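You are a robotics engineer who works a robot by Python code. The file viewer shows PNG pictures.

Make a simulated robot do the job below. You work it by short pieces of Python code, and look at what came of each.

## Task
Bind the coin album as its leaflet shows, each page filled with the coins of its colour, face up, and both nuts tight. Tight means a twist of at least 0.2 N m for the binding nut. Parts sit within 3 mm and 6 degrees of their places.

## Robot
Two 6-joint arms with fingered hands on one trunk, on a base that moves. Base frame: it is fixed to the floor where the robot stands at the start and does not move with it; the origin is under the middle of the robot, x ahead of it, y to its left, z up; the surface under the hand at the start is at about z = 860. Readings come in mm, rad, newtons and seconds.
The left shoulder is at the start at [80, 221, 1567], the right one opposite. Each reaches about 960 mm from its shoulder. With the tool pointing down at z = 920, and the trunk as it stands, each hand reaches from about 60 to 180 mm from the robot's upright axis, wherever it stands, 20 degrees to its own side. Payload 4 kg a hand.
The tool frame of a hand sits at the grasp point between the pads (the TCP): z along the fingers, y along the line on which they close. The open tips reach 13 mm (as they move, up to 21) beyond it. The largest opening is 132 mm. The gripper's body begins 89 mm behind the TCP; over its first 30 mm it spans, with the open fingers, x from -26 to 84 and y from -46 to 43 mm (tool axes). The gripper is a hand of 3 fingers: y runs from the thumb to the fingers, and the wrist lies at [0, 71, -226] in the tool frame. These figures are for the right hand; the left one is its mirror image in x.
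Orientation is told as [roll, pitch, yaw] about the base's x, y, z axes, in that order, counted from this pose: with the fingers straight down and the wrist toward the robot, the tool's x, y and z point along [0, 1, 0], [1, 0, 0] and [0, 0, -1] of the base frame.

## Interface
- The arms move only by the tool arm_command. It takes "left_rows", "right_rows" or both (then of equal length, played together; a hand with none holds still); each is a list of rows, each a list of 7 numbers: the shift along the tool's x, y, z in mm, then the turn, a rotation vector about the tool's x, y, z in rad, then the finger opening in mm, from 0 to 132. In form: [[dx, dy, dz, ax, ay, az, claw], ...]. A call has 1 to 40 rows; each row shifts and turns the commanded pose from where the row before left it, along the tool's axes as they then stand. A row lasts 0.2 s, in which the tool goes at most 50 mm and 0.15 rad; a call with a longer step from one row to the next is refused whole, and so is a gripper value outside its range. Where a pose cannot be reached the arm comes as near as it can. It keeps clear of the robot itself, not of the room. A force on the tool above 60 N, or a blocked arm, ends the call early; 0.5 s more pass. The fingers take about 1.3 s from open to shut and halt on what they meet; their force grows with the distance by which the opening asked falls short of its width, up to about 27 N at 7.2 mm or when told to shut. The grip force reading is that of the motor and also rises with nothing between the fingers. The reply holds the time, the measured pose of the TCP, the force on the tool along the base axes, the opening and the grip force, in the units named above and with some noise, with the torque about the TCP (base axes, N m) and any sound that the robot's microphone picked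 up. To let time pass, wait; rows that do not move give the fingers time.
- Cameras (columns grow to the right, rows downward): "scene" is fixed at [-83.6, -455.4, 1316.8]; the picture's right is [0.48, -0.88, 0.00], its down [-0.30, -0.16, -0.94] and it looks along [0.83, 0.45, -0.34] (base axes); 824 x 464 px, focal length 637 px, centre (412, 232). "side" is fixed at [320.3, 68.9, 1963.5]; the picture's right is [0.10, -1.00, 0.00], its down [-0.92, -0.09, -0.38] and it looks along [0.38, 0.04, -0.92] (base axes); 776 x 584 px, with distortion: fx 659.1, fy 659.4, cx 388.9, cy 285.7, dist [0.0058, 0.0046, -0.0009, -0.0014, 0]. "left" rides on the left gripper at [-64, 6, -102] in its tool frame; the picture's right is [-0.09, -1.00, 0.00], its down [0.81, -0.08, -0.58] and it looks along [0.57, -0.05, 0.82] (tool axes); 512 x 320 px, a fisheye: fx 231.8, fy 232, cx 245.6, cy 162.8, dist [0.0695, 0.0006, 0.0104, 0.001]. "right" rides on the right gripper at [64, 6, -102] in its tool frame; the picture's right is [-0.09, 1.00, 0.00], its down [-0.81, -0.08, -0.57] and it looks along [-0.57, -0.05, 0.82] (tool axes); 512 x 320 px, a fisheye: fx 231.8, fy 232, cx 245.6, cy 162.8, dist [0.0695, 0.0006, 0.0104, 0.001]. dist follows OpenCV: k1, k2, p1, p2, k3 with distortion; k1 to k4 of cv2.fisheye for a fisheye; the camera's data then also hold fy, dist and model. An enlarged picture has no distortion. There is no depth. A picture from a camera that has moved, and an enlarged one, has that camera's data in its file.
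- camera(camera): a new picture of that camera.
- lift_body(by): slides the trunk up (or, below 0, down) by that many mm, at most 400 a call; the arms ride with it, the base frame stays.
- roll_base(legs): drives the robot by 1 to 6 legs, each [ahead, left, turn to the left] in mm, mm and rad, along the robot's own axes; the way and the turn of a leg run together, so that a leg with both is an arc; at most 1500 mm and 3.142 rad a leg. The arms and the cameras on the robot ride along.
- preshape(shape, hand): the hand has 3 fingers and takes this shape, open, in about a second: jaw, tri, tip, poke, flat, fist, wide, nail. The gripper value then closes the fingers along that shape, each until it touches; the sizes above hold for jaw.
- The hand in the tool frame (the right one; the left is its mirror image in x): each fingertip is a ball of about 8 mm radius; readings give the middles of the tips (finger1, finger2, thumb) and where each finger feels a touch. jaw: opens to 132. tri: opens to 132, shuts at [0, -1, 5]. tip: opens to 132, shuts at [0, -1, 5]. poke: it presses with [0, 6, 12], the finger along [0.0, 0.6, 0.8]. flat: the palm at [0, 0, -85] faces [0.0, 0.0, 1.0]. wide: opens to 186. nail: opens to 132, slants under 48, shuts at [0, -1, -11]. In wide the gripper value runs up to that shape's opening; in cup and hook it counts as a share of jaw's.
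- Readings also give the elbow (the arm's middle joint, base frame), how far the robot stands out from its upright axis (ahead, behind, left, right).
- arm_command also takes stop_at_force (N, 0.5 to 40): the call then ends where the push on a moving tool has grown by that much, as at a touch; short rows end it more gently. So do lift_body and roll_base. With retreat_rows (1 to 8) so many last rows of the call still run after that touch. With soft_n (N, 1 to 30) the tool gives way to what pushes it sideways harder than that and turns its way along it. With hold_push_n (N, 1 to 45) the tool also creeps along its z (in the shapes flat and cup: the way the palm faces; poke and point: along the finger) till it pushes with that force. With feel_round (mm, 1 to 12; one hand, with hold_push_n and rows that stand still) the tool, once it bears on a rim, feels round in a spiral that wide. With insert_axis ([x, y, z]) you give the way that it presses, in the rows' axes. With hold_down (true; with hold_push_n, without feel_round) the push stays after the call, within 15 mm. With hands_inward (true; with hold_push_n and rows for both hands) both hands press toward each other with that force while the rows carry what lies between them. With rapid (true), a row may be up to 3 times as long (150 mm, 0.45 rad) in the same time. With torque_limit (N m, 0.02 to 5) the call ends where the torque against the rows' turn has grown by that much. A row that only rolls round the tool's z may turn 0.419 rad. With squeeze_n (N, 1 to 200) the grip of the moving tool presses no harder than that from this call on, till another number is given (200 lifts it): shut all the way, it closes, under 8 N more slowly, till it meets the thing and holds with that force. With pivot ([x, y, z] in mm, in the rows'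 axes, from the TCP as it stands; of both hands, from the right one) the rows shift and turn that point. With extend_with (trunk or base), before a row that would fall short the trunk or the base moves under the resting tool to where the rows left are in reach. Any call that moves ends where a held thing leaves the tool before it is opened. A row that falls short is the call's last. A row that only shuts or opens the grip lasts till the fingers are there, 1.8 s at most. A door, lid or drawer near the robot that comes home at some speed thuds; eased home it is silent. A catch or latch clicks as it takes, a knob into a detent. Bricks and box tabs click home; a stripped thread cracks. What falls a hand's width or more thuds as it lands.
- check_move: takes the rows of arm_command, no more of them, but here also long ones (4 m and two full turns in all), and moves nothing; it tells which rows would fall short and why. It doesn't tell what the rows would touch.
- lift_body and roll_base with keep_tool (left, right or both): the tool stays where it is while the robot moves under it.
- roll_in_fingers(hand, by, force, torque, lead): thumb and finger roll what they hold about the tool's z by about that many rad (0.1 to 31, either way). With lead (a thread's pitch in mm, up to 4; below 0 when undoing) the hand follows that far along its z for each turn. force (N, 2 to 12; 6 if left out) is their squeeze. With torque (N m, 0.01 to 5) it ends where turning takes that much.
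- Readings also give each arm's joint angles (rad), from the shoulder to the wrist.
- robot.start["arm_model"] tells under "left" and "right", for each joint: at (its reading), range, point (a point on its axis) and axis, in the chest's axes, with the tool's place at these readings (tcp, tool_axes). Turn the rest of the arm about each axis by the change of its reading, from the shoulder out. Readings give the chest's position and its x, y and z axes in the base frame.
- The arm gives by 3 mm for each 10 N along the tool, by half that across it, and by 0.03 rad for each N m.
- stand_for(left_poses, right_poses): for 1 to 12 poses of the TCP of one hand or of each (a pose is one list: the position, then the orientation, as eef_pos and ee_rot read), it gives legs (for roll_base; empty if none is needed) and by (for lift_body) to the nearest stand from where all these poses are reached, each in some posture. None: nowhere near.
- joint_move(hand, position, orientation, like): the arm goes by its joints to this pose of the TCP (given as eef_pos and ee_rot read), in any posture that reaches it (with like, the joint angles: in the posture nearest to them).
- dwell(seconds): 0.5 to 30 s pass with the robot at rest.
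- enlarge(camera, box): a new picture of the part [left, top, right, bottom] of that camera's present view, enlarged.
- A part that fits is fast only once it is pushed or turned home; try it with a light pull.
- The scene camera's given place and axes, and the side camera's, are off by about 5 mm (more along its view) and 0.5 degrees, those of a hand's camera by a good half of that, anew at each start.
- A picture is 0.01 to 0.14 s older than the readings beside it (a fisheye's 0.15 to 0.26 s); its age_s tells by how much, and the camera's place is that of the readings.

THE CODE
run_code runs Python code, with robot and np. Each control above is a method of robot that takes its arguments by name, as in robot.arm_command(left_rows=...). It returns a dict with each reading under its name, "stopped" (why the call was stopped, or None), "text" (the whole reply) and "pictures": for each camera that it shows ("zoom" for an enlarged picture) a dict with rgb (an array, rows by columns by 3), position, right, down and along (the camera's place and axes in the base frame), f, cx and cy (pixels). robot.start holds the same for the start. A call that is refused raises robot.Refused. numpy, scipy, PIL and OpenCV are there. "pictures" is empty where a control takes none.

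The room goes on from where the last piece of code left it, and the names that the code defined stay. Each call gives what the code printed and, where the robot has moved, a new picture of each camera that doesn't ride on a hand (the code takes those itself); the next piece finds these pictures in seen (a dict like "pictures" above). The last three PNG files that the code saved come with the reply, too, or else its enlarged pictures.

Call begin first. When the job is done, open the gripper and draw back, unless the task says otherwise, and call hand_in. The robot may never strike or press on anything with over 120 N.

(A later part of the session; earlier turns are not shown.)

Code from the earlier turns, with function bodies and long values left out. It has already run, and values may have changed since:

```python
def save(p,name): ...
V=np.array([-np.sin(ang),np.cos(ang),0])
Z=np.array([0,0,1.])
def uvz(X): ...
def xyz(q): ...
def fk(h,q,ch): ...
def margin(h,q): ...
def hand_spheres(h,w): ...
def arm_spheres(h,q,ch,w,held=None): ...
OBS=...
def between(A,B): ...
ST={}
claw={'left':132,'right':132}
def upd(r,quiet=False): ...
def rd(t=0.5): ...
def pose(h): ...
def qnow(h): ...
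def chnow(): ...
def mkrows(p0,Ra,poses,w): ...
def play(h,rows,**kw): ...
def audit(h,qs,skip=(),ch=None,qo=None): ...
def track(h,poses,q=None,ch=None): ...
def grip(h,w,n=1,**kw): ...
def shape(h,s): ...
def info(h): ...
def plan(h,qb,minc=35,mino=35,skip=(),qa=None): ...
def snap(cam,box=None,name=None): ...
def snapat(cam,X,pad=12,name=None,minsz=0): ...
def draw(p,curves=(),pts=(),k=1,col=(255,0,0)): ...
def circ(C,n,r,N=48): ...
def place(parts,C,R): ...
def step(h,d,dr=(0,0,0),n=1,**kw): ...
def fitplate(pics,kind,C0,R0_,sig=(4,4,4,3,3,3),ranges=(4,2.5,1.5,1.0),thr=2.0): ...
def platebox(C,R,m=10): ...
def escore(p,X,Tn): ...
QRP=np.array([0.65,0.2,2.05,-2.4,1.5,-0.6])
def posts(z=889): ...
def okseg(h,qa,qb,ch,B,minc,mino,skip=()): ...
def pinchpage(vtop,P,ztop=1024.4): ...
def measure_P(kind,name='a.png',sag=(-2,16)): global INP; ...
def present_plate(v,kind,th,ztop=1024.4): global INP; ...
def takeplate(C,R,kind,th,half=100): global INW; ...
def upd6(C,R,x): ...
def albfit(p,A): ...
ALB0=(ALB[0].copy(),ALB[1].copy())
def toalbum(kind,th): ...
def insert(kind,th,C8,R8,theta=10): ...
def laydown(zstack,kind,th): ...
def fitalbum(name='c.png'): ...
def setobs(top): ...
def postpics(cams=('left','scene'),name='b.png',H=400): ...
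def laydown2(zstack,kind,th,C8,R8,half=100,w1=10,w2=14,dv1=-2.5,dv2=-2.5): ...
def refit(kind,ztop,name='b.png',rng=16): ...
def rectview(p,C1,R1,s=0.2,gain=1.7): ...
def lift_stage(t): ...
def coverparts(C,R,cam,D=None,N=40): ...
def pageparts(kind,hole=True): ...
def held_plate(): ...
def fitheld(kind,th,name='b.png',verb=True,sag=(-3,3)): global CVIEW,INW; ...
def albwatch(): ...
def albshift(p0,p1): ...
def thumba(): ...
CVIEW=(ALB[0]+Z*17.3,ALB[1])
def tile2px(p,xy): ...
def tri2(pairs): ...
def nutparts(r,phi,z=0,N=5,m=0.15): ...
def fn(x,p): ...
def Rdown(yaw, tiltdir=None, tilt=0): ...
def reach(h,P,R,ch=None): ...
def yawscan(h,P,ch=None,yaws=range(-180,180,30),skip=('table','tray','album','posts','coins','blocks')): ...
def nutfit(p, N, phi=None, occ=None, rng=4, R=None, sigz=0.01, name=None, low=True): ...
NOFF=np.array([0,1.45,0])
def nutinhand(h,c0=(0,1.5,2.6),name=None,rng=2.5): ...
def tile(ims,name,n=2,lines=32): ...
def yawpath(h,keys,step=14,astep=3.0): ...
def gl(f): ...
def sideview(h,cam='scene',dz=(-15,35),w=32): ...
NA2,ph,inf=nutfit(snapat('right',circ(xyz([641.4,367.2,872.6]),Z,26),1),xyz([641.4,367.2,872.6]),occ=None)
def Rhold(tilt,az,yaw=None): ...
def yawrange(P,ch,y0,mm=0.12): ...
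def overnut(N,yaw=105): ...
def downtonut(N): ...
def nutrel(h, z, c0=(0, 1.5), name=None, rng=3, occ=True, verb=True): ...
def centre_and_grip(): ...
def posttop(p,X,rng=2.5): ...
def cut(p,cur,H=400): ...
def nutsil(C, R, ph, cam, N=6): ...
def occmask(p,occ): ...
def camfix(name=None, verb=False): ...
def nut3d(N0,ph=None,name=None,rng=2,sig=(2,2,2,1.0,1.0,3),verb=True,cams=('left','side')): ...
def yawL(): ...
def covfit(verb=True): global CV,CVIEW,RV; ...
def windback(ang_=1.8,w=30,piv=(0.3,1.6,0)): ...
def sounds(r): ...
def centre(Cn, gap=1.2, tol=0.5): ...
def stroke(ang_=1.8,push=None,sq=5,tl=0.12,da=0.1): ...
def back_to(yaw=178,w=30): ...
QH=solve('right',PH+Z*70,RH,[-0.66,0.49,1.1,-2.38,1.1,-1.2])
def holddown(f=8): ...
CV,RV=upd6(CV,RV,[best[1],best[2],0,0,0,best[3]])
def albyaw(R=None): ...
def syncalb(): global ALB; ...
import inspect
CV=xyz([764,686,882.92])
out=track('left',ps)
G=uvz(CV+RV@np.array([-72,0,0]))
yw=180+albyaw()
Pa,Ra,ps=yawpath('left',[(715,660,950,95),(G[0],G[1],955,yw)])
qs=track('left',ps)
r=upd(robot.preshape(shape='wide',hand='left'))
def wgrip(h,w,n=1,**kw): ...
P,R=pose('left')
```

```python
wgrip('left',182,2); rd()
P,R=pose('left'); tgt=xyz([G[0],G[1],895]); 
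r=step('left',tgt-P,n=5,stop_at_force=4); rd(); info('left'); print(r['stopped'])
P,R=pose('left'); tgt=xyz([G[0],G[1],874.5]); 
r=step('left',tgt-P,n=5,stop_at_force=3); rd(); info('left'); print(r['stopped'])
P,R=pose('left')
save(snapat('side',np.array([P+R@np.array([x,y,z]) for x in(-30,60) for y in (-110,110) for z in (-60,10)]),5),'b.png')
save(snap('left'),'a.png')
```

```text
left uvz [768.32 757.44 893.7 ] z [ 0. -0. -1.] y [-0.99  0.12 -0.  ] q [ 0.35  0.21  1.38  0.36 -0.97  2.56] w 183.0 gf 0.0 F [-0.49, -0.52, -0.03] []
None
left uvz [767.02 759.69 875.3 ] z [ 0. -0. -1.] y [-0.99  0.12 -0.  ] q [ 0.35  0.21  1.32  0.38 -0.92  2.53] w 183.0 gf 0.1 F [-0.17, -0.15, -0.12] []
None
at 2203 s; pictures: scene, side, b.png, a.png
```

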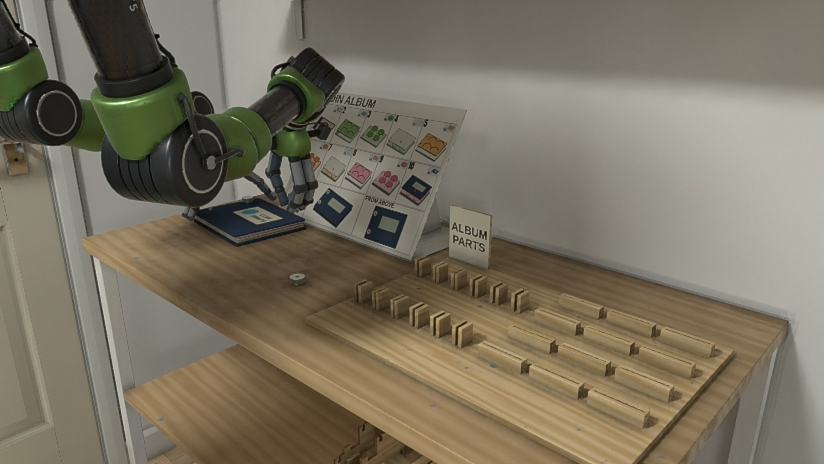

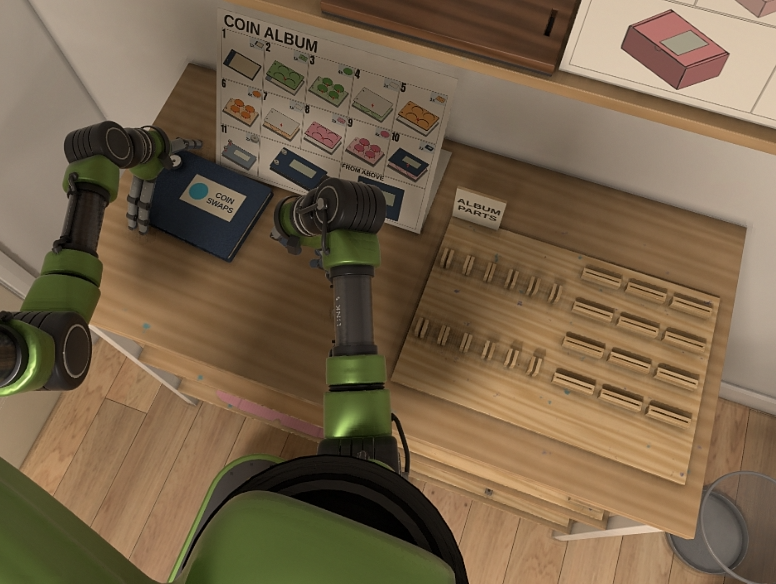

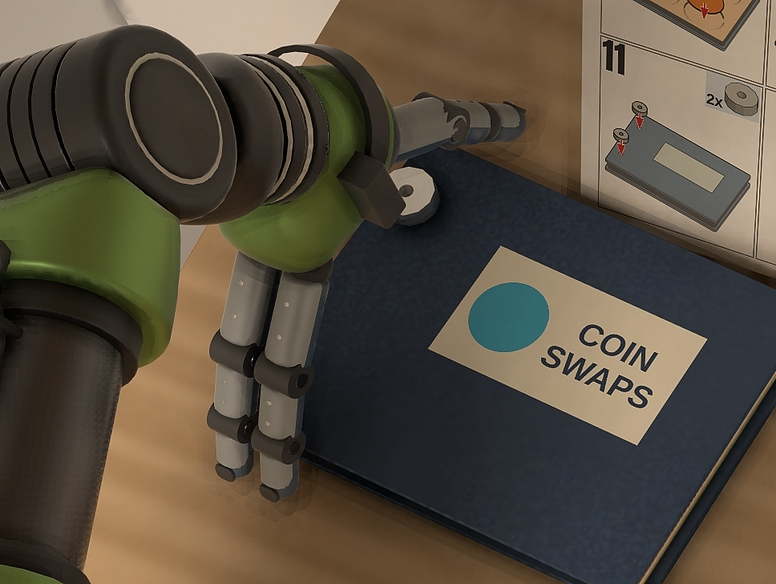

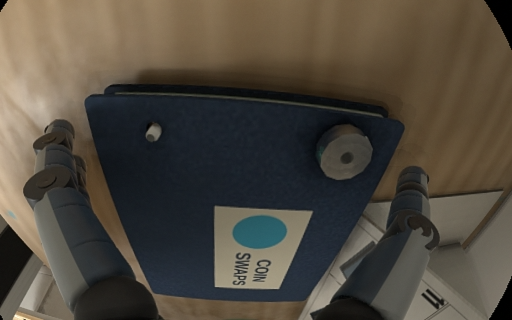

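```python
r=wgrip('left',168,2); r=wgrip('left',140,2,squeeze_n=7); print(sounds(r)); print({k:v for k,v in r.items() if 'touch' in k or 'feel' in k})
rd(); info('left'); print(ST['left_fingertips'],ST['left_wrist_torque'])
P,R=pose('left')
save(snap('left'),'a.png')
save(snapat('scene',platebox(CV,RV,25),2),'b.png')
```

```text
["left joints allow a turn about the tool's z of: [5.76, -0.175]"]
{'left_touch': [[-12.6, 80.4, -7.9], [12.2, 79.8, -8.0], [-0.1, -81.3, -7.2]]}
left uvz [767.68 759.96 875.8 ] z [ 0.01 -0.   -1.  ] y [-0.99  0.12 -0.01] q [ 0.35  0.21  1.32  0.38 -0.92  2.53] w 152.6 gf 7.2 F [-0.9, 0.09, 3.34] [('left_touch', [[-12.6, 79.3, -7.9], [12.0, 79.5, -9.2], [-0.4, -82.8, -5.6]])]
[[-12.7, 84.9, -0.5], [11.8, 84.7, -1.1], [-0.2, -88.4, -3.9]] [-0.03, -0.11, -0.02]
at 2206 s; pictures: scene, side, a.png, b.png
```

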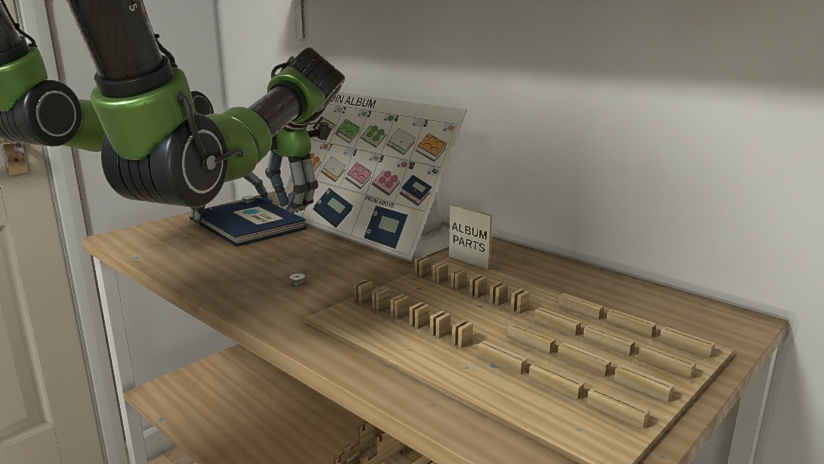

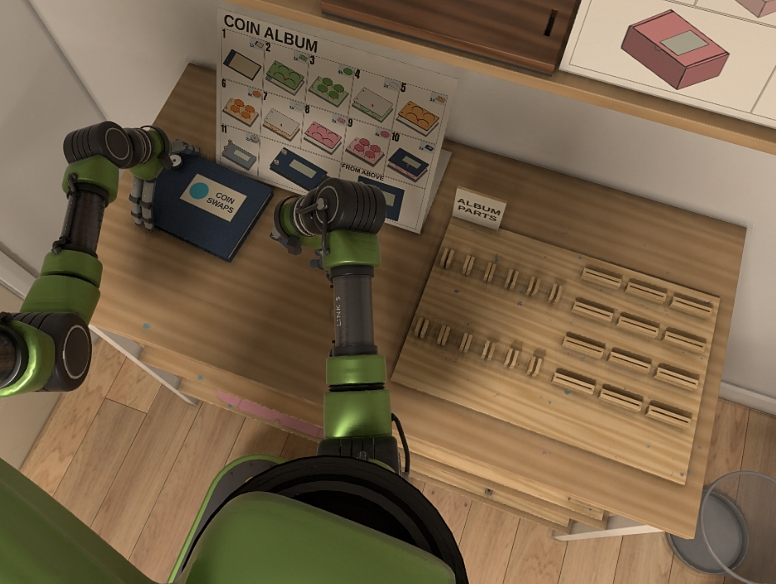

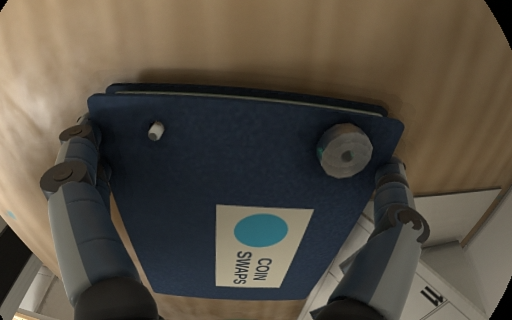

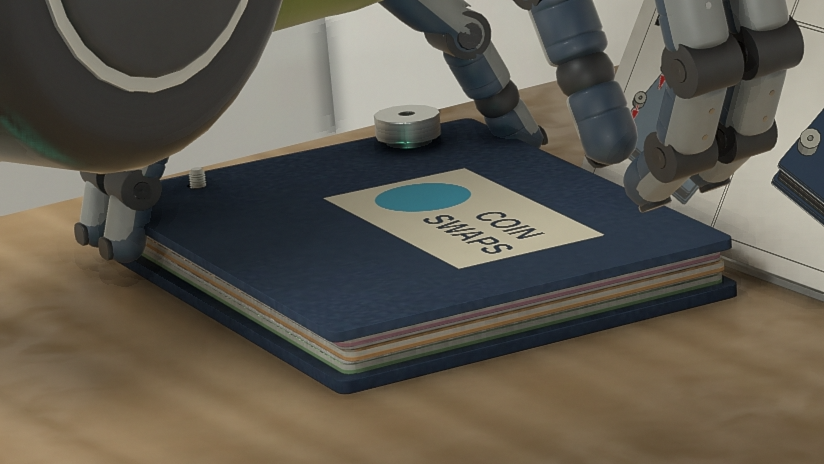

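```python
r=upd(robot.arm_command(left_rows=[[0,4,0,0,0,0,140]]*5,stop_at_force=15)); print(r['stopped'],sounds(r),r['left_contact_force'],r['left_wrist_torque'],r.get('left_touch'))
info('left')
CV=CV-RV[:,1]*18; covfit()
p=snapat('side',platebox(CV,RV,25),2)
X,Tn=place(pageparts('cover'),CV,RV)
save(draw(p,[X],k=1.0),'a.png')
```

```text
None ["left joints allow a turn about the tool's z of: [5.76, -0.175]"] [1.6, -1.3, 2.0] [-0.13, -0.27, 0.09] [[-11.9, 78.3, -10.6], [11.4, 76.3, -10.4], [-0.2, -83.7, -7.0]]
left uvz [746.64 762.34 874.1 ] z [ 0.01 -0.   -1.  ] y [-0.99  0.12 -0.01] q [ 0.37  0.16  1.39  0.39 -0.93  2.52] w 152.3 gf 7.4 F [1.6, -1.3, 2.0] [('left_touch', [[-11.9, 78.3, -10.6], [11.4, 76.3, -10.4], [-0.2, -83.7, -7.0]])]
  cover [743.75 687.88] yaw -5.98 237 0.18
at 2208 s; pictures: scene, side, a.png
```

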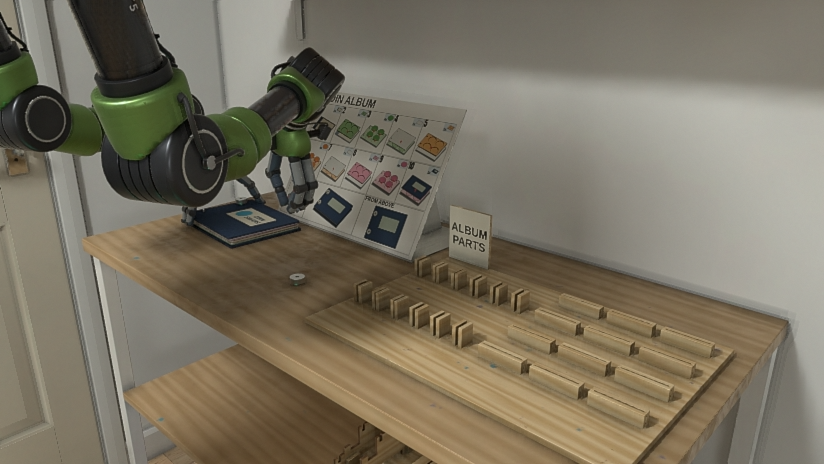

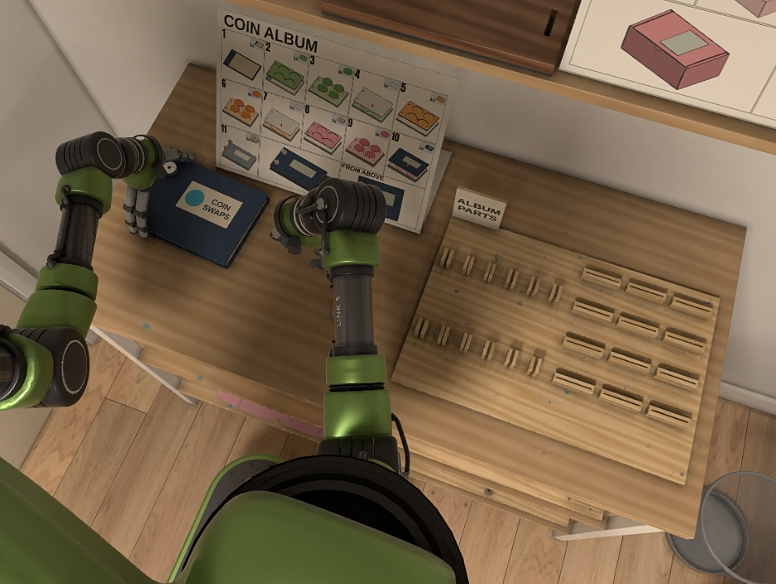

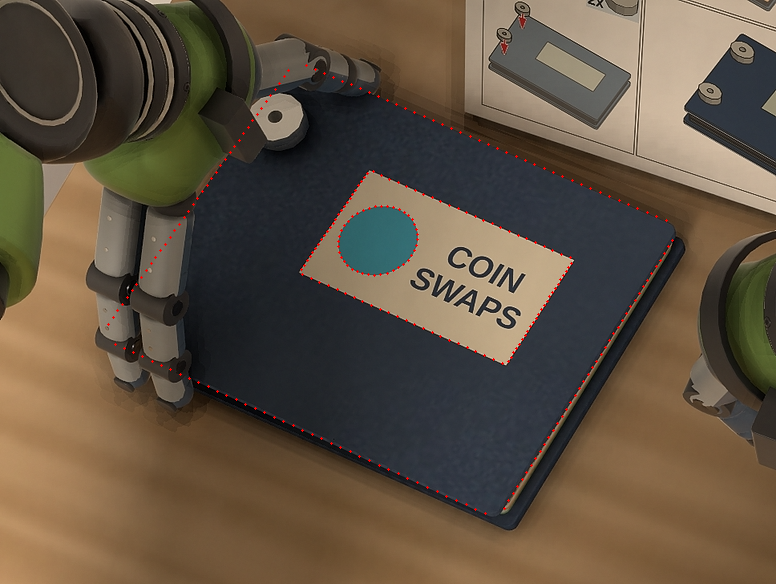

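```python
P,R=pose('left'); d=xyz([-26,-43,0])
r=step('left',d,dr=(0,0,np.radians(5.8)),n=12,stop_at_force=15); print(r['stopped'],sounds(r),r['left_contact_force'],r['left_wrist_torque'],r.get('left_touch'))
info('left')
CV=xyz([724,645,882.92]); RV=ALB0[1].copy(); covfit(); covfit()
p=snapat('side',platebox(CV,RV,25),2)
X,Tn=place(pageparts('cover'),CV,RV)
save(draw(p,[X],k=1.0),'a.png')
```

```text
None ["left joints allow a turn about the tool's z of: [2.269, 0.0]"] [1.4, -0.1, 0.0] [-0.1, -0.31, 0.01] [[-10.7, 77.5, -11.0], [11.9, 78.3, -9.0], [0.0, -83.6, -7.8]]
left uvz [722.99 719.47 874.4 ] z [ 0.01 -0.   -1.  ] y [-1.    0.02 -0.01] q [ 0.27  0.05  1.52  0.24 -0.9   2.76] w 152.4 gf 6.9 F [1.4, -0.1, 0.0] [('left_touch', [[-10.7, 77.5, -11.0], [11.9, 78.3, -9.0], [0.0, -83.6, -7.8]])]
  cover [725.24 651.18] yaw -1.74 101 0.25
  cover [725.46 657.13] yaw -1.72 119 0.24
at 2212 s; pictures: scene, side, a.png
```

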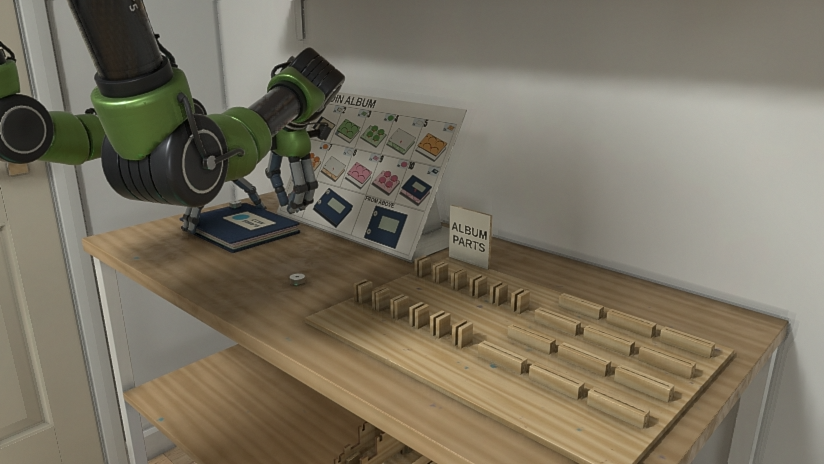

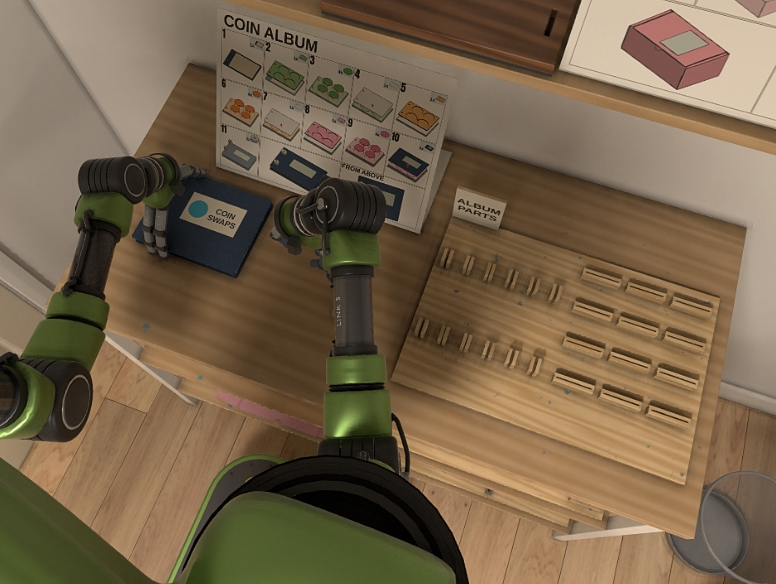

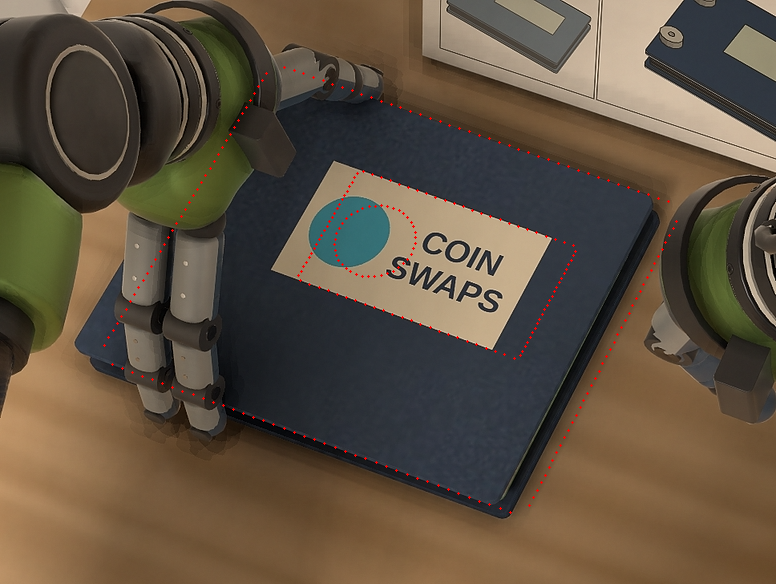

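```python
def covfind(da=24,dt=12,dy=4,verb=True):
    global CV,RV,CVIEW
    CVIEW=(CV,RV); p=snapat('side',platebox(CV,RV,10+max(da,dt)),2); occ=np.vstack([arm_spheres(h,qnow(h),chnow(),min(ST[h+'_width'],132),None) for h in ('left','right')]); occ[:,3]+=6
    def mask(X):
        d=X-p['position']; L=np.linalg.norm(d,axis=1); d=d/L[:,None]; w=occ[:,:3]-p['position']
        return (np.linalg.norm(w[None]-(d@w.T)[...,None]*d[:,None],axis=2)<occ[:,3]).any(1)
    p['mask']=mask; parts=pageparts('cover'); X,Tn=place(parts,np.zeros(3),np.eye(3)); k=~mask(CV+X@RV.T)
    best=max((escore(p,*[a_[k] for a_ in place(parts,*upd6(CV,RV,[a,t,0,0,0,y]))]),a,t,y) for a in np.arange(-da,da+.1,1.5) for t in np.arange(-dt,dt+.1,1.5) for y in np.arange(-dy,dy+.1,2))
    C1,R1=upd6(CV,RV,[best[1],best[2],0,0,0,best[3]])
    CV,RV,x,inf=fitplate([p],'cover',C1,R1,sig=(4,4,0.001,0.001,0.001,3),ranges=(2.0,1.2,0.7))
    if verb: print('  cover',uvz(CV)[:2],'yaw',albyaw().round(2),inf['inl'],inf['med'])
    return p
CV=CV+V*10
p=covfind(12,4.5,2); rd(1.0); info('left'); covfit()
X,Tn=place(pageparts('cover'),CV,RV)
save(draw(p,[X],k=1.0),'a.png')
save(snapat('scene',platebox(CV,RV,15),2),'b.png')
```

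```text
cover [725.86 669.89] yaw -1.72 195 0.19
left uvz [723.28 719.54 874.5 ] z [ 0.01 -0.   -1.  ] y [-1.    0.02 -0.01] q [ 0.27  0.05  1.52  0.24 -0.9   2.76] w 152.4 gf 6.8 F [1.62, -0.21, 2.83] []
  cover [725.9  669.61] yaw -1.77 194 0.19
at 2215 s; pictures: scene, side, a.png, b.png
```

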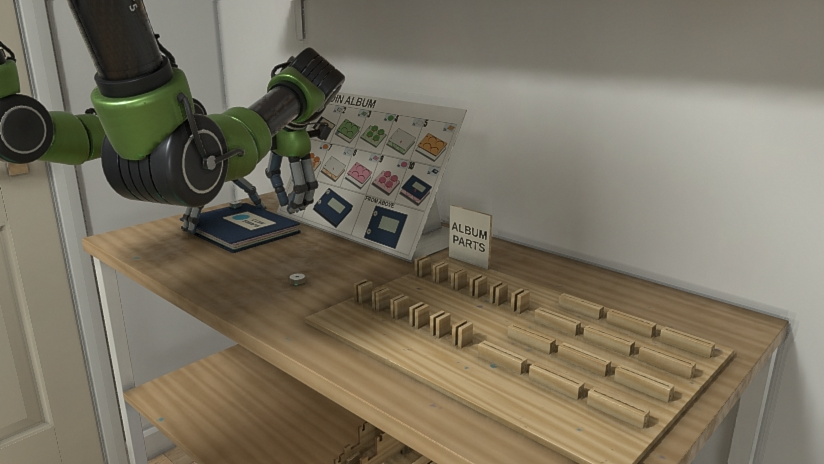

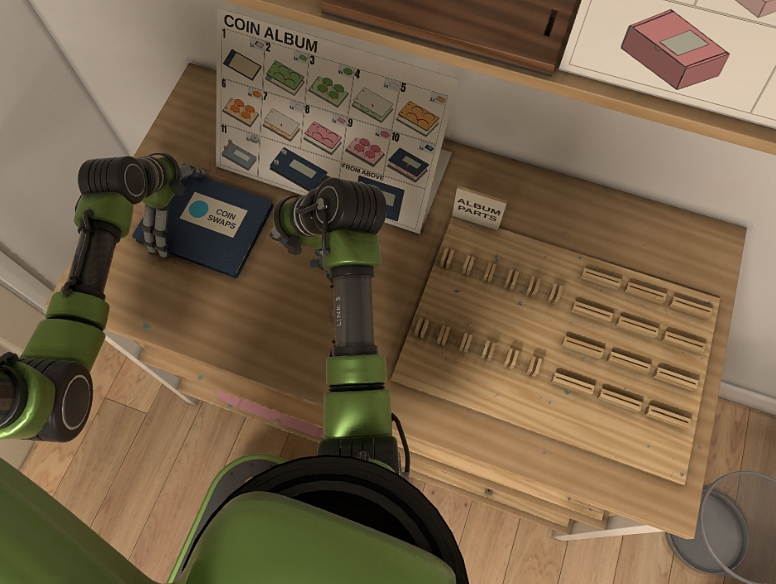

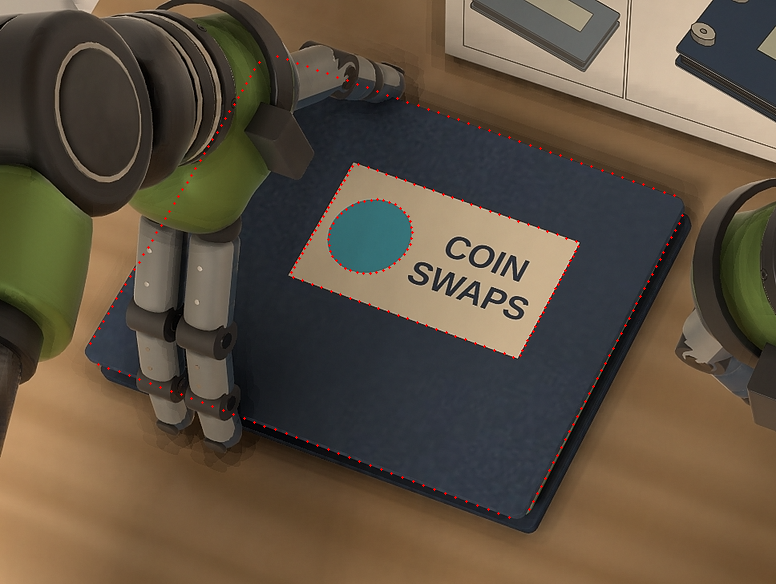

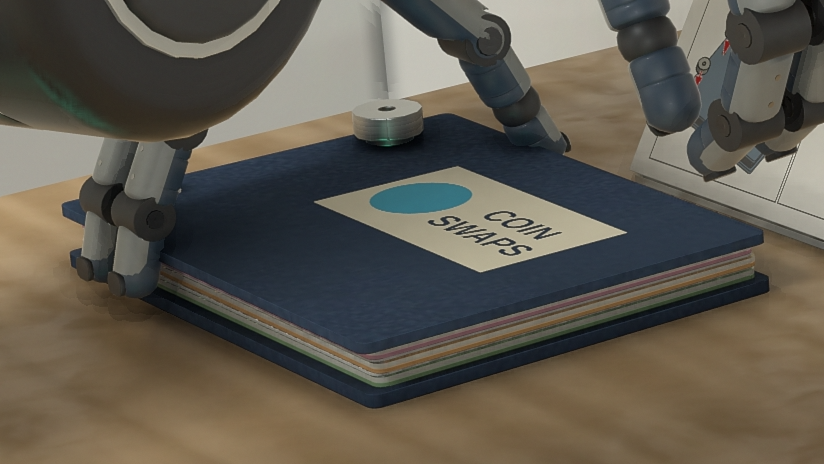

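```python
r=wgrip('left',140,2,squeeze_n=10); print(r['left_contact_force'])
P,R=pose('left'); d=xyz([-5,-27,0])
r=step('left',d,n=9,stop_at_force=15); print(r['stopped'],sounds(r),r['left_contact_force'],r['left_wrist_torque'],r.get('left_touch'))
info('left')
CV=CV+xyz([-5,-14,0]); p=covfind(15,4.5,2)
X,Tn=place(pageparts('cover'),CV,RV)
save(draw(p,[X],k=1.0),'a.png')
```

```text
[0.8, -0.2, 5.1]
None ["left joints allow a turn about the tool's z of: [2.269, 0.0]"] [2.5, -1.0, -0.1] [-0.06, -0.12, 0.02] None
left uvz [719.43 691.73 874.8 ] z [ 0.01 -0.   -1.  ] y [-1.    0.02 -0.01] q [ 0.21  0.02  1.56  0.19 -0.89  2.85] w 155.5 gf 9.7 F [2.5, -1.0, -0.1] []
  cover [722.14 660.79] yaw -1.19 154 0.22
at 2221 s; pictures: scene, side, a.png
```

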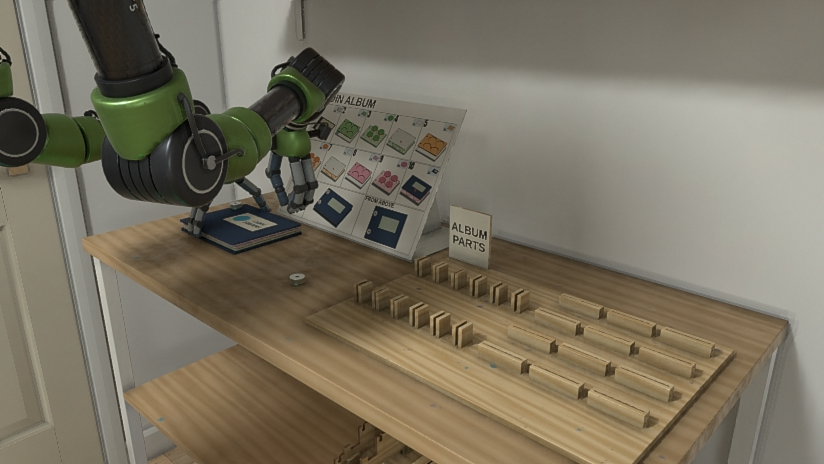

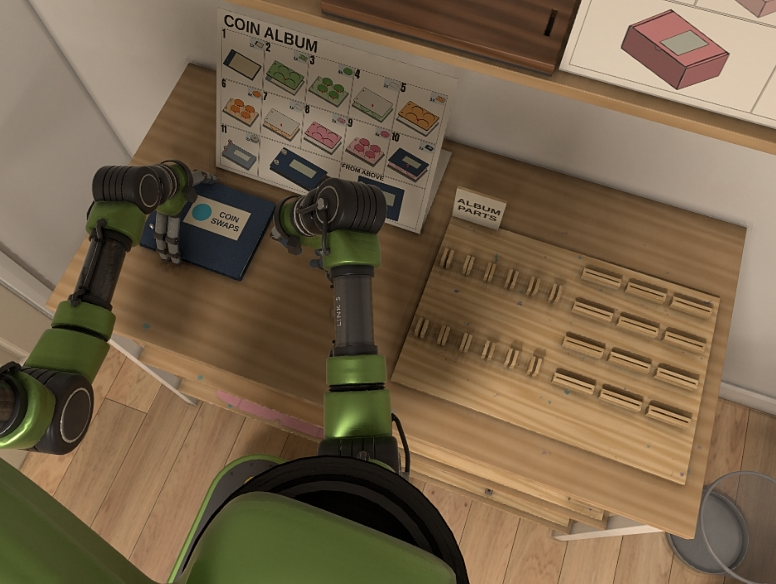

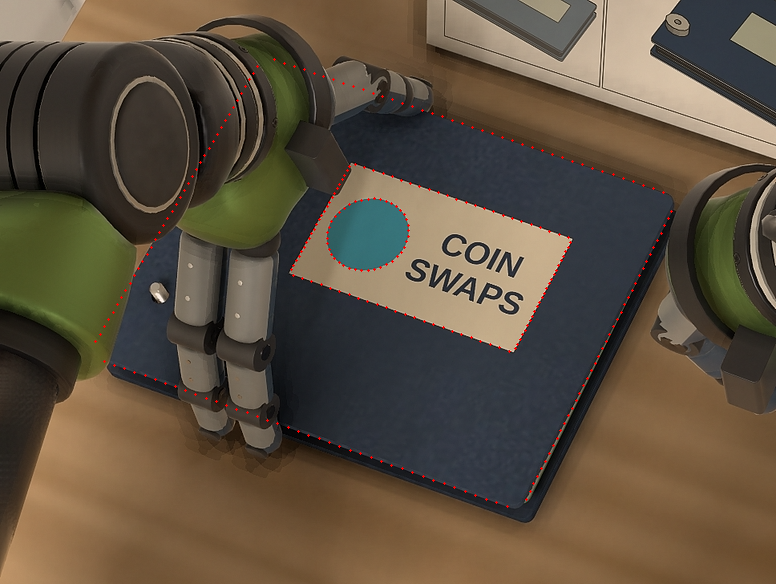

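```python
r=wgrip('left',180,2); rd(); info('left')
r=step('left',[0,0,45],n=4); rd(); info('left')
covfit(); covfit(); syncalb()
save(snap('left',[60,0,440,320]),'a.png')
save(snapat('scene',platebox(CV,RV,8),2),'b.png')
save(snapat('side',platebox(CV,RV,8),2),'c.png')
```

```text
left uvz [719.29 691.08 876.5 ] z [ 0.01 -0.   -1.  ] y [-1.    0.02 -0.01] q [ 0.21  0.02  1.56  0.19 -0.89  2.85] w 179.2 gf 0.1 F [0.29, 0.13, 0.22] []
left uvz [717.77 690.58 919.8 ] z [ 0.01  0.   -1.  ] y [-1.    0.01 -0.  ] q [ 0.21  0.02  1.69  0.16 -1.02  2.89] w 179.2 gf 0.1 F [0.07, -0.01, 0.32] []
  cover [721.73 660.55] yaw -0.99 204 0.19
  cover [721.69 660.61] yaw -0.99 205 0.2
at 2224 s; pictures: scene, side, a.png, b.png, c.png
```

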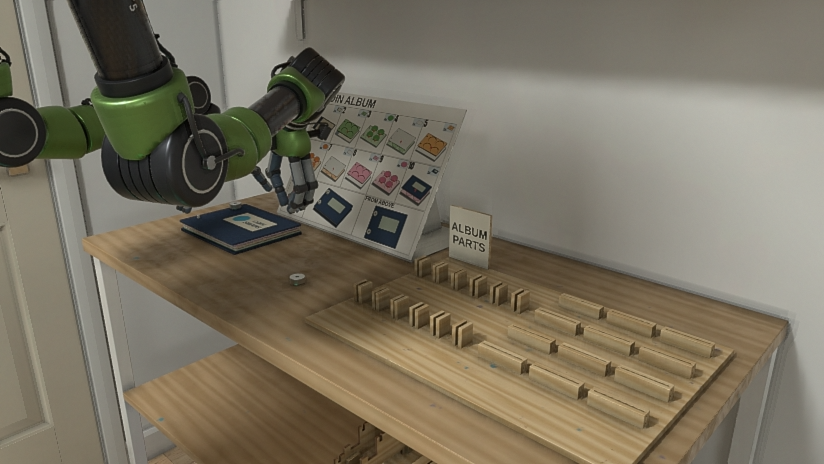

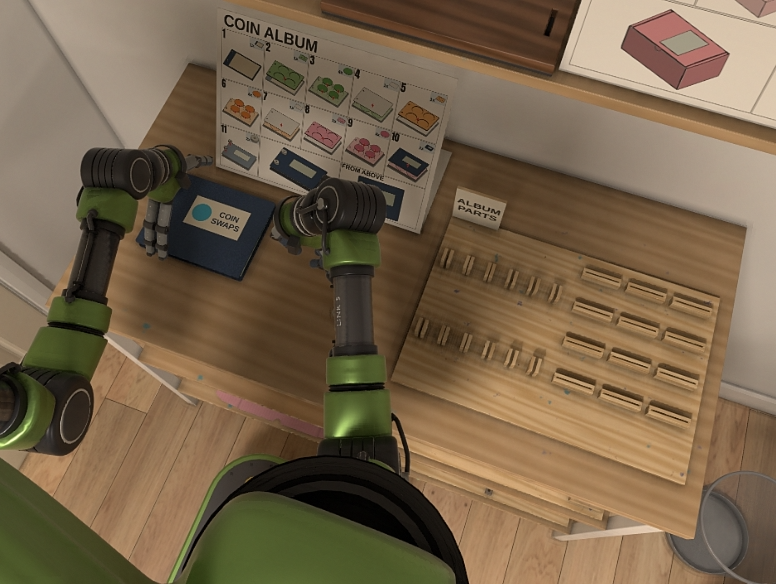

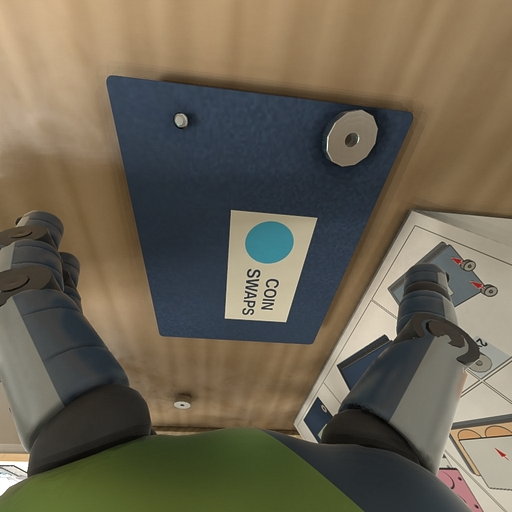

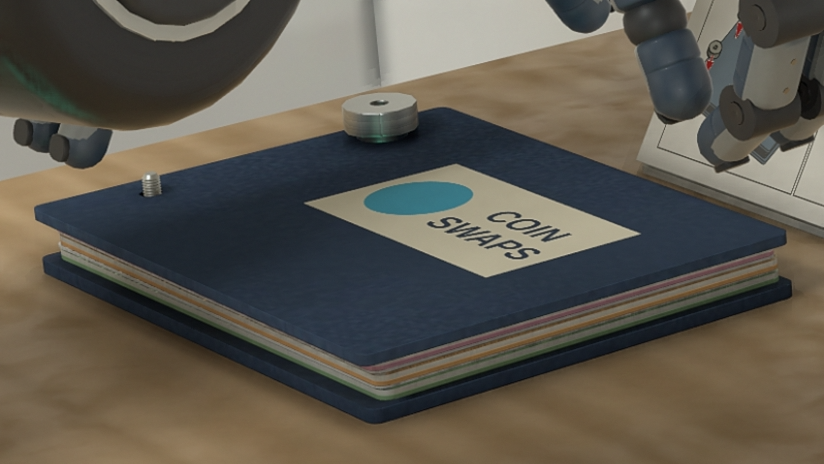

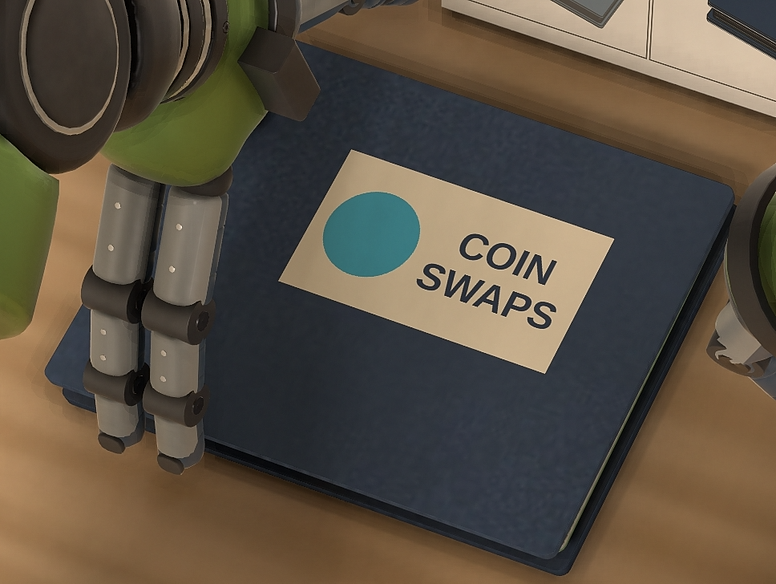

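```python
dl=camfix(verb=True)
X=posts(890.3)
for i in (0,1):
    p=snapat('left',circ(X[i]+dl-Z*4,Z,10 if i==0 else 17),1); p['position']=np.array(p['position'])-dl
    hc=CV+RV@np.array([-88,(-45,45)[i],0])
    if i==0: im0=draw(p,[circ(hc,Z,4.5,24)],[hc+Z*7.4])
    else: im1=draw(p,[circ(hc+Z*12.6,Z,13,24)],[hc+Z*12.6])
save(np.hstack([im0,im1]),'a.png')
# base board outline as if it lay exactly under the cover
def boardlines(C,R,z,a0=-104,a1=104,hw=81,m=6,N=40):
    C=np.r_[C[:2],z]; return [C+np.c_[np.linspace(a0+m,a1-m,N),np.full(N,-hw),np.zeros(N)]@R.T, C+np.c_[np.full(N,a1),np.linspace(-hw+m,hw-m,N),np.zeros(N)]@R.T]
ims=[]
for c in ([-104,-81],[104,-81],[104,81]):
    Xc=CV+RV@np.array([*c,-10]); p=snapat('scene',np.array([Xc+xyz([a,b,z]) for a in(-12,12) for b in(-12,12) for z in(-14,14)]),0)
    ims.append(cut(p,boardlines(CV,RV,882.9,m=0,N=100)+boardlines(CV,RV,865.4,m=0,N=100),600))
save(np.hstack(ims),'b.png')
```

```text
  camfix [ 1.08 -0.55  0.95 -0.01 -0.02  0.15] 160 256 0.13
at 2224 s; pictures: a.png, b.png
```

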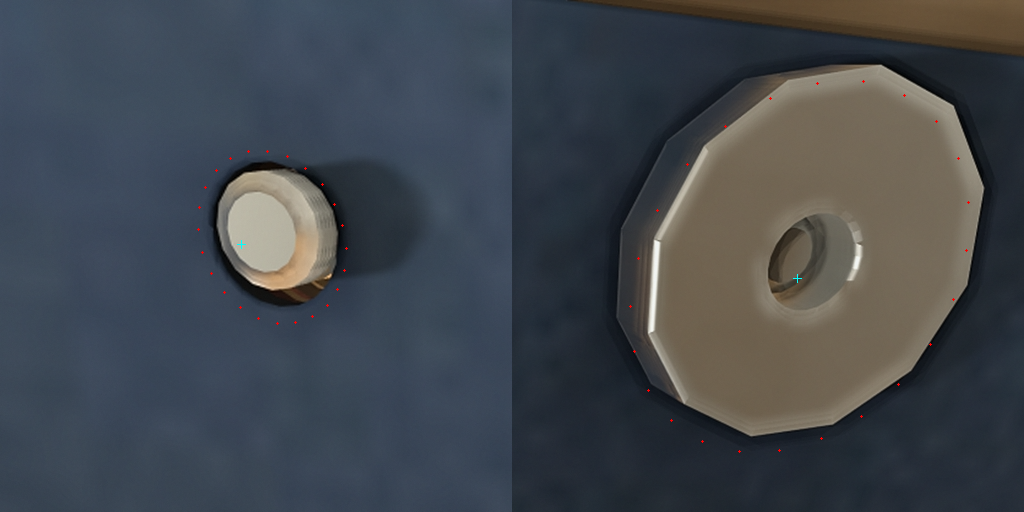

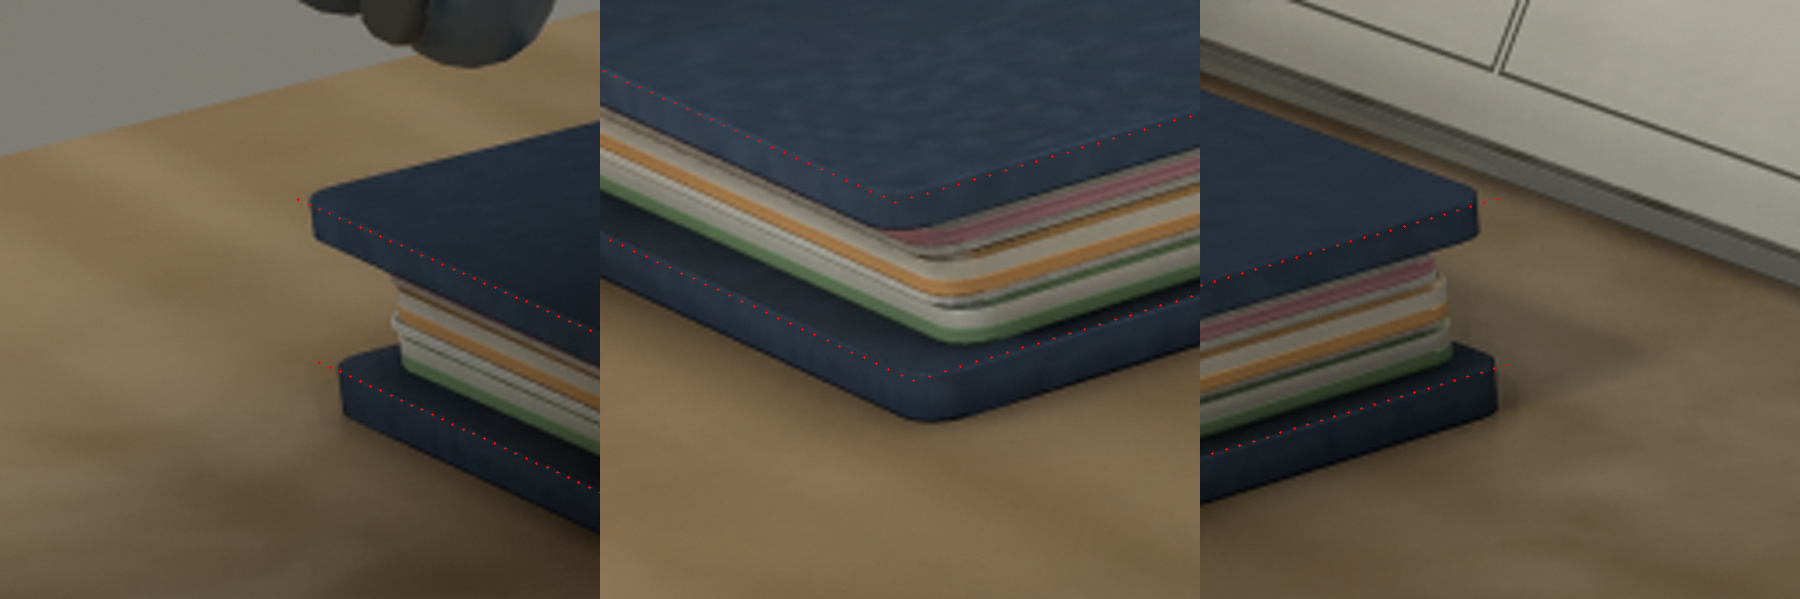

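```python
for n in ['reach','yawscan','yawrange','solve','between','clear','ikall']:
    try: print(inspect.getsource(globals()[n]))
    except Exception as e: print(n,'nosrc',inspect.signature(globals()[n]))
print(qnow('right'),qnow('left'),QRP,QH)
print(chnow())
```

```text
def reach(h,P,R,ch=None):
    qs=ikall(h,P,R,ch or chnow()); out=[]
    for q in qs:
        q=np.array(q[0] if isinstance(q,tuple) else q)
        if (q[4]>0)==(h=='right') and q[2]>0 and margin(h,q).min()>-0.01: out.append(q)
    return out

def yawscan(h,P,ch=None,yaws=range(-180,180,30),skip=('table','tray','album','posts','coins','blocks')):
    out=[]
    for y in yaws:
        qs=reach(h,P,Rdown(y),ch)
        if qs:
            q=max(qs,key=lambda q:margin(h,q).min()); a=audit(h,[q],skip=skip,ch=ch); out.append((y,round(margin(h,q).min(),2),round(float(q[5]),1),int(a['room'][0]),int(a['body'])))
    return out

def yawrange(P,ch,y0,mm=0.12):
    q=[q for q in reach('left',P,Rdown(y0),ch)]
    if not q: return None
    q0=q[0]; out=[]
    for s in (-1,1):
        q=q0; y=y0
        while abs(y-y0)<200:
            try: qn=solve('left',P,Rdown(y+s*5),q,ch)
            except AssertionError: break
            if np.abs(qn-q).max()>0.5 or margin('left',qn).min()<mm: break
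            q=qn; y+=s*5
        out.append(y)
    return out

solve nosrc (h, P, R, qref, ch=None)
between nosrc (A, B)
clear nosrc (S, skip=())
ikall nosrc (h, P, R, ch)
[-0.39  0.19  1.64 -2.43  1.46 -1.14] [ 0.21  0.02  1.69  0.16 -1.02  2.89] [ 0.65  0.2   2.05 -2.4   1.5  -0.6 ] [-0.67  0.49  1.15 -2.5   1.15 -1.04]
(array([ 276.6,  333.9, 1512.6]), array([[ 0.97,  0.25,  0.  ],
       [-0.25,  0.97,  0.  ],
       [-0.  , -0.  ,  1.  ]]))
at 2224 s; pictures: none, as the robot has not moved
```

```python
syncalb(); PX=posts(897.6); print(uvz(PX))
LQ={}
for i in (0,1):
    for y0 in (140,-100):
        yr=yawrange(PX[i],chnow(),y0); print(i,y0,yr)
        LQ[i,y0]=[(y,reach('left',PX[i],Rdown(y))[0]) for y in np.linspace(yr[0],yr[1],7) if reach('left',PX[i],Rdown(y))]
def Rcage(yaw,lean):
    l=np.radians(lean); z=-Z*np.cos(l)-RV[:,0]*np.sin(l); y=RV[:,1]*(1 if yaw==0 else -1)
    return np.array([np.cross(y,z),y,z]).T
for yaw in (0,180):
  for lean in (0,15,30,40):
    for a in (80,):
        P=CV+RV@np.array([a,0,-8]); R=Rcage(yaw,lean); qs=reach('right',P,R)
        for q in qs:
            S=arm_spheres('right',q,chnow(),162,None)
            cl={k:[int(between(S,arm_spheres('left',ql,chnow(),30,None))[0]) for y,ql in v] for k,v in LQ.items()}
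            print(yaw,lean,a,q,round(margin('right',q).min(),2),audit('right',[q],skip=('album','table','posts'))['room'],audit('right',[q])['body'],cl)
```

```text
[[678.2  748.67 897.6 ]
 [768.19 747.12 897.6 ]]
0 140 [90, 185]
0 -100 [-150, -55]
1 140 [65, 180]
1 -100 [-150, -35]
180 0 80 [-0.82  0.61  0.68  2.49  0.9   1.14] 0.37 (69.3, 'leaf0', 16) 74.8 {(0, 140): [61, 61, 61, 61, 61, 52, 45], (0, -100): [21, 3, -9, -15, -16, -13, -11], (1, 140): [61, 61, 61, 55, 45, 42, 35], (1, -100): [6, -10, -20, -19, -22, -13, 3]}
180 15 80 [-0.74  0.44  0.95  2.7   0.76  1.07] 0.16 (69.1, 'leaf0', 16) 77.0 {(0, 140): [96, 96, 96, 96, 91, 81, 76], (0, -100): [77, 62, 49, 43, 42, 41, 45], (1, 140): [96, 96, 96, 90, 79, 75, 78], (1, -100): [63, 48, 38, 34, 34, 43, 58]}
at 2224 s; pictures: none, as the robot has not moved
```

```python
Pa,Ra,ps=yawpath('left',[(718,700,955,179),(725,770,965,148)])
qs=track('left',ps); print(audit('left',qs))
r=play('left',mkrows(Pa,Ra,ps,180)); rd(); info('left')
shape('left','tip'); grip('left',30); rd(); info('left')
RCG=Rcage(180,15); PCG=CV+RV@np.array([80,0,0]); PCG[2]=873.5
qa=reach('right',PCG-RCG[:,2]*70,RCG)[0]; print(qa,qnow('right'))
```

```text
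{'room': (34.2, 'leaf1', 14), 'other': (150.3, (5, 16)), 'body': 91.5, 'margin': 0.12, 'minJ6': 1.05}
left uvz [725.71 771.56 962.7 ] z [-0. -0. -1.] y [-0.85  0.53 -0.  ] q [ 0.46  0.18  1.62  0.59 -1.42  2.15] w 179.2 gf 0.1 F [-0.25, -0.13, -0.09] []
left uvz [725.62 771.53 962.7 ] z [-0. -0. -1.] y [-0.85  0.53 -0.  ] q [ 0.46  0.18  1.62  0.59 -1.42  2.15] w 29.0 gf 0.0 F [0.18, -0.03, 0.49] []
[-0.71  0.36  1.27  2.8   0.97  0.92] [-0.39  0.19  1.64 -2.43  1.46 -1.14]
at 2232 s; pictures: scene, side
```

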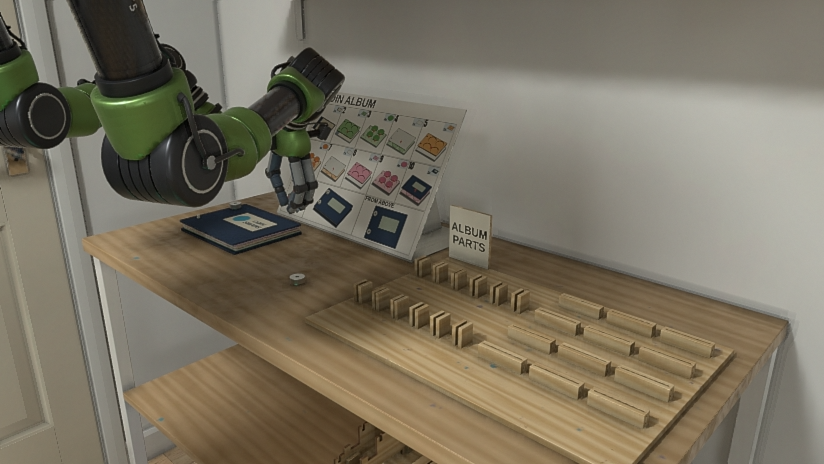

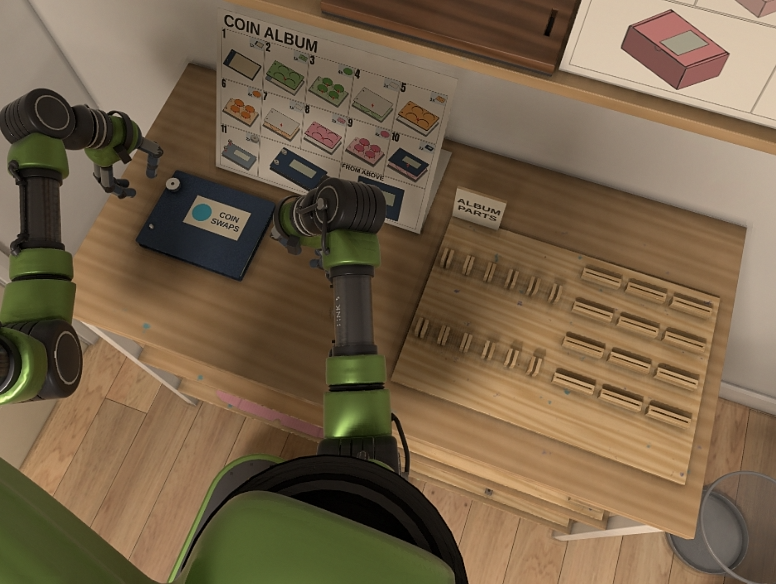

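```python
for j in robot.start['arm_model']['right']['joints'] if 'joints' in robot.start['arm_model']['right'] else robot.start['arm_model']['right'].items(): print(j)
print(uvz(NA2), NOFF)
print(uvz(fk('right',QRP,chnow())[0]) if True else '')
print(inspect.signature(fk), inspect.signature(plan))
```

```text
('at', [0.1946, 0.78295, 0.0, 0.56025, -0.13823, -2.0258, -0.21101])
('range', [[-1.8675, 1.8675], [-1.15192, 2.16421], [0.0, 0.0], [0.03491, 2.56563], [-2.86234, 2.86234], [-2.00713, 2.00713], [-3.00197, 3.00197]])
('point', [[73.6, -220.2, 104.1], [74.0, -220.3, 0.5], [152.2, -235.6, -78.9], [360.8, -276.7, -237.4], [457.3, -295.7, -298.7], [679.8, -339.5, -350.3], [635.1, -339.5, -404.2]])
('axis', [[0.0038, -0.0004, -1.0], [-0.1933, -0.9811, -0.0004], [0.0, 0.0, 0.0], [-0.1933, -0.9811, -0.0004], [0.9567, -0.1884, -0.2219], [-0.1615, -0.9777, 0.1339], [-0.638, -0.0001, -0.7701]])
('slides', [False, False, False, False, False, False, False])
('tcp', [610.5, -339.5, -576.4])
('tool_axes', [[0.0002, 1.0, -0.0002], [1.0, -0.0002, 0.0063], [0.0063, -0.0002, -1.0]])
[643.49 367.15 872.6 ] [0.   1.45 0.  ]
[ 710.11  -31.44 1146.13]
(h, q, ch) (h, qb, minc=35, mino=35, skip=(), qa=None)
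at 2232 s; pictures: none, as the robot has not moved
```

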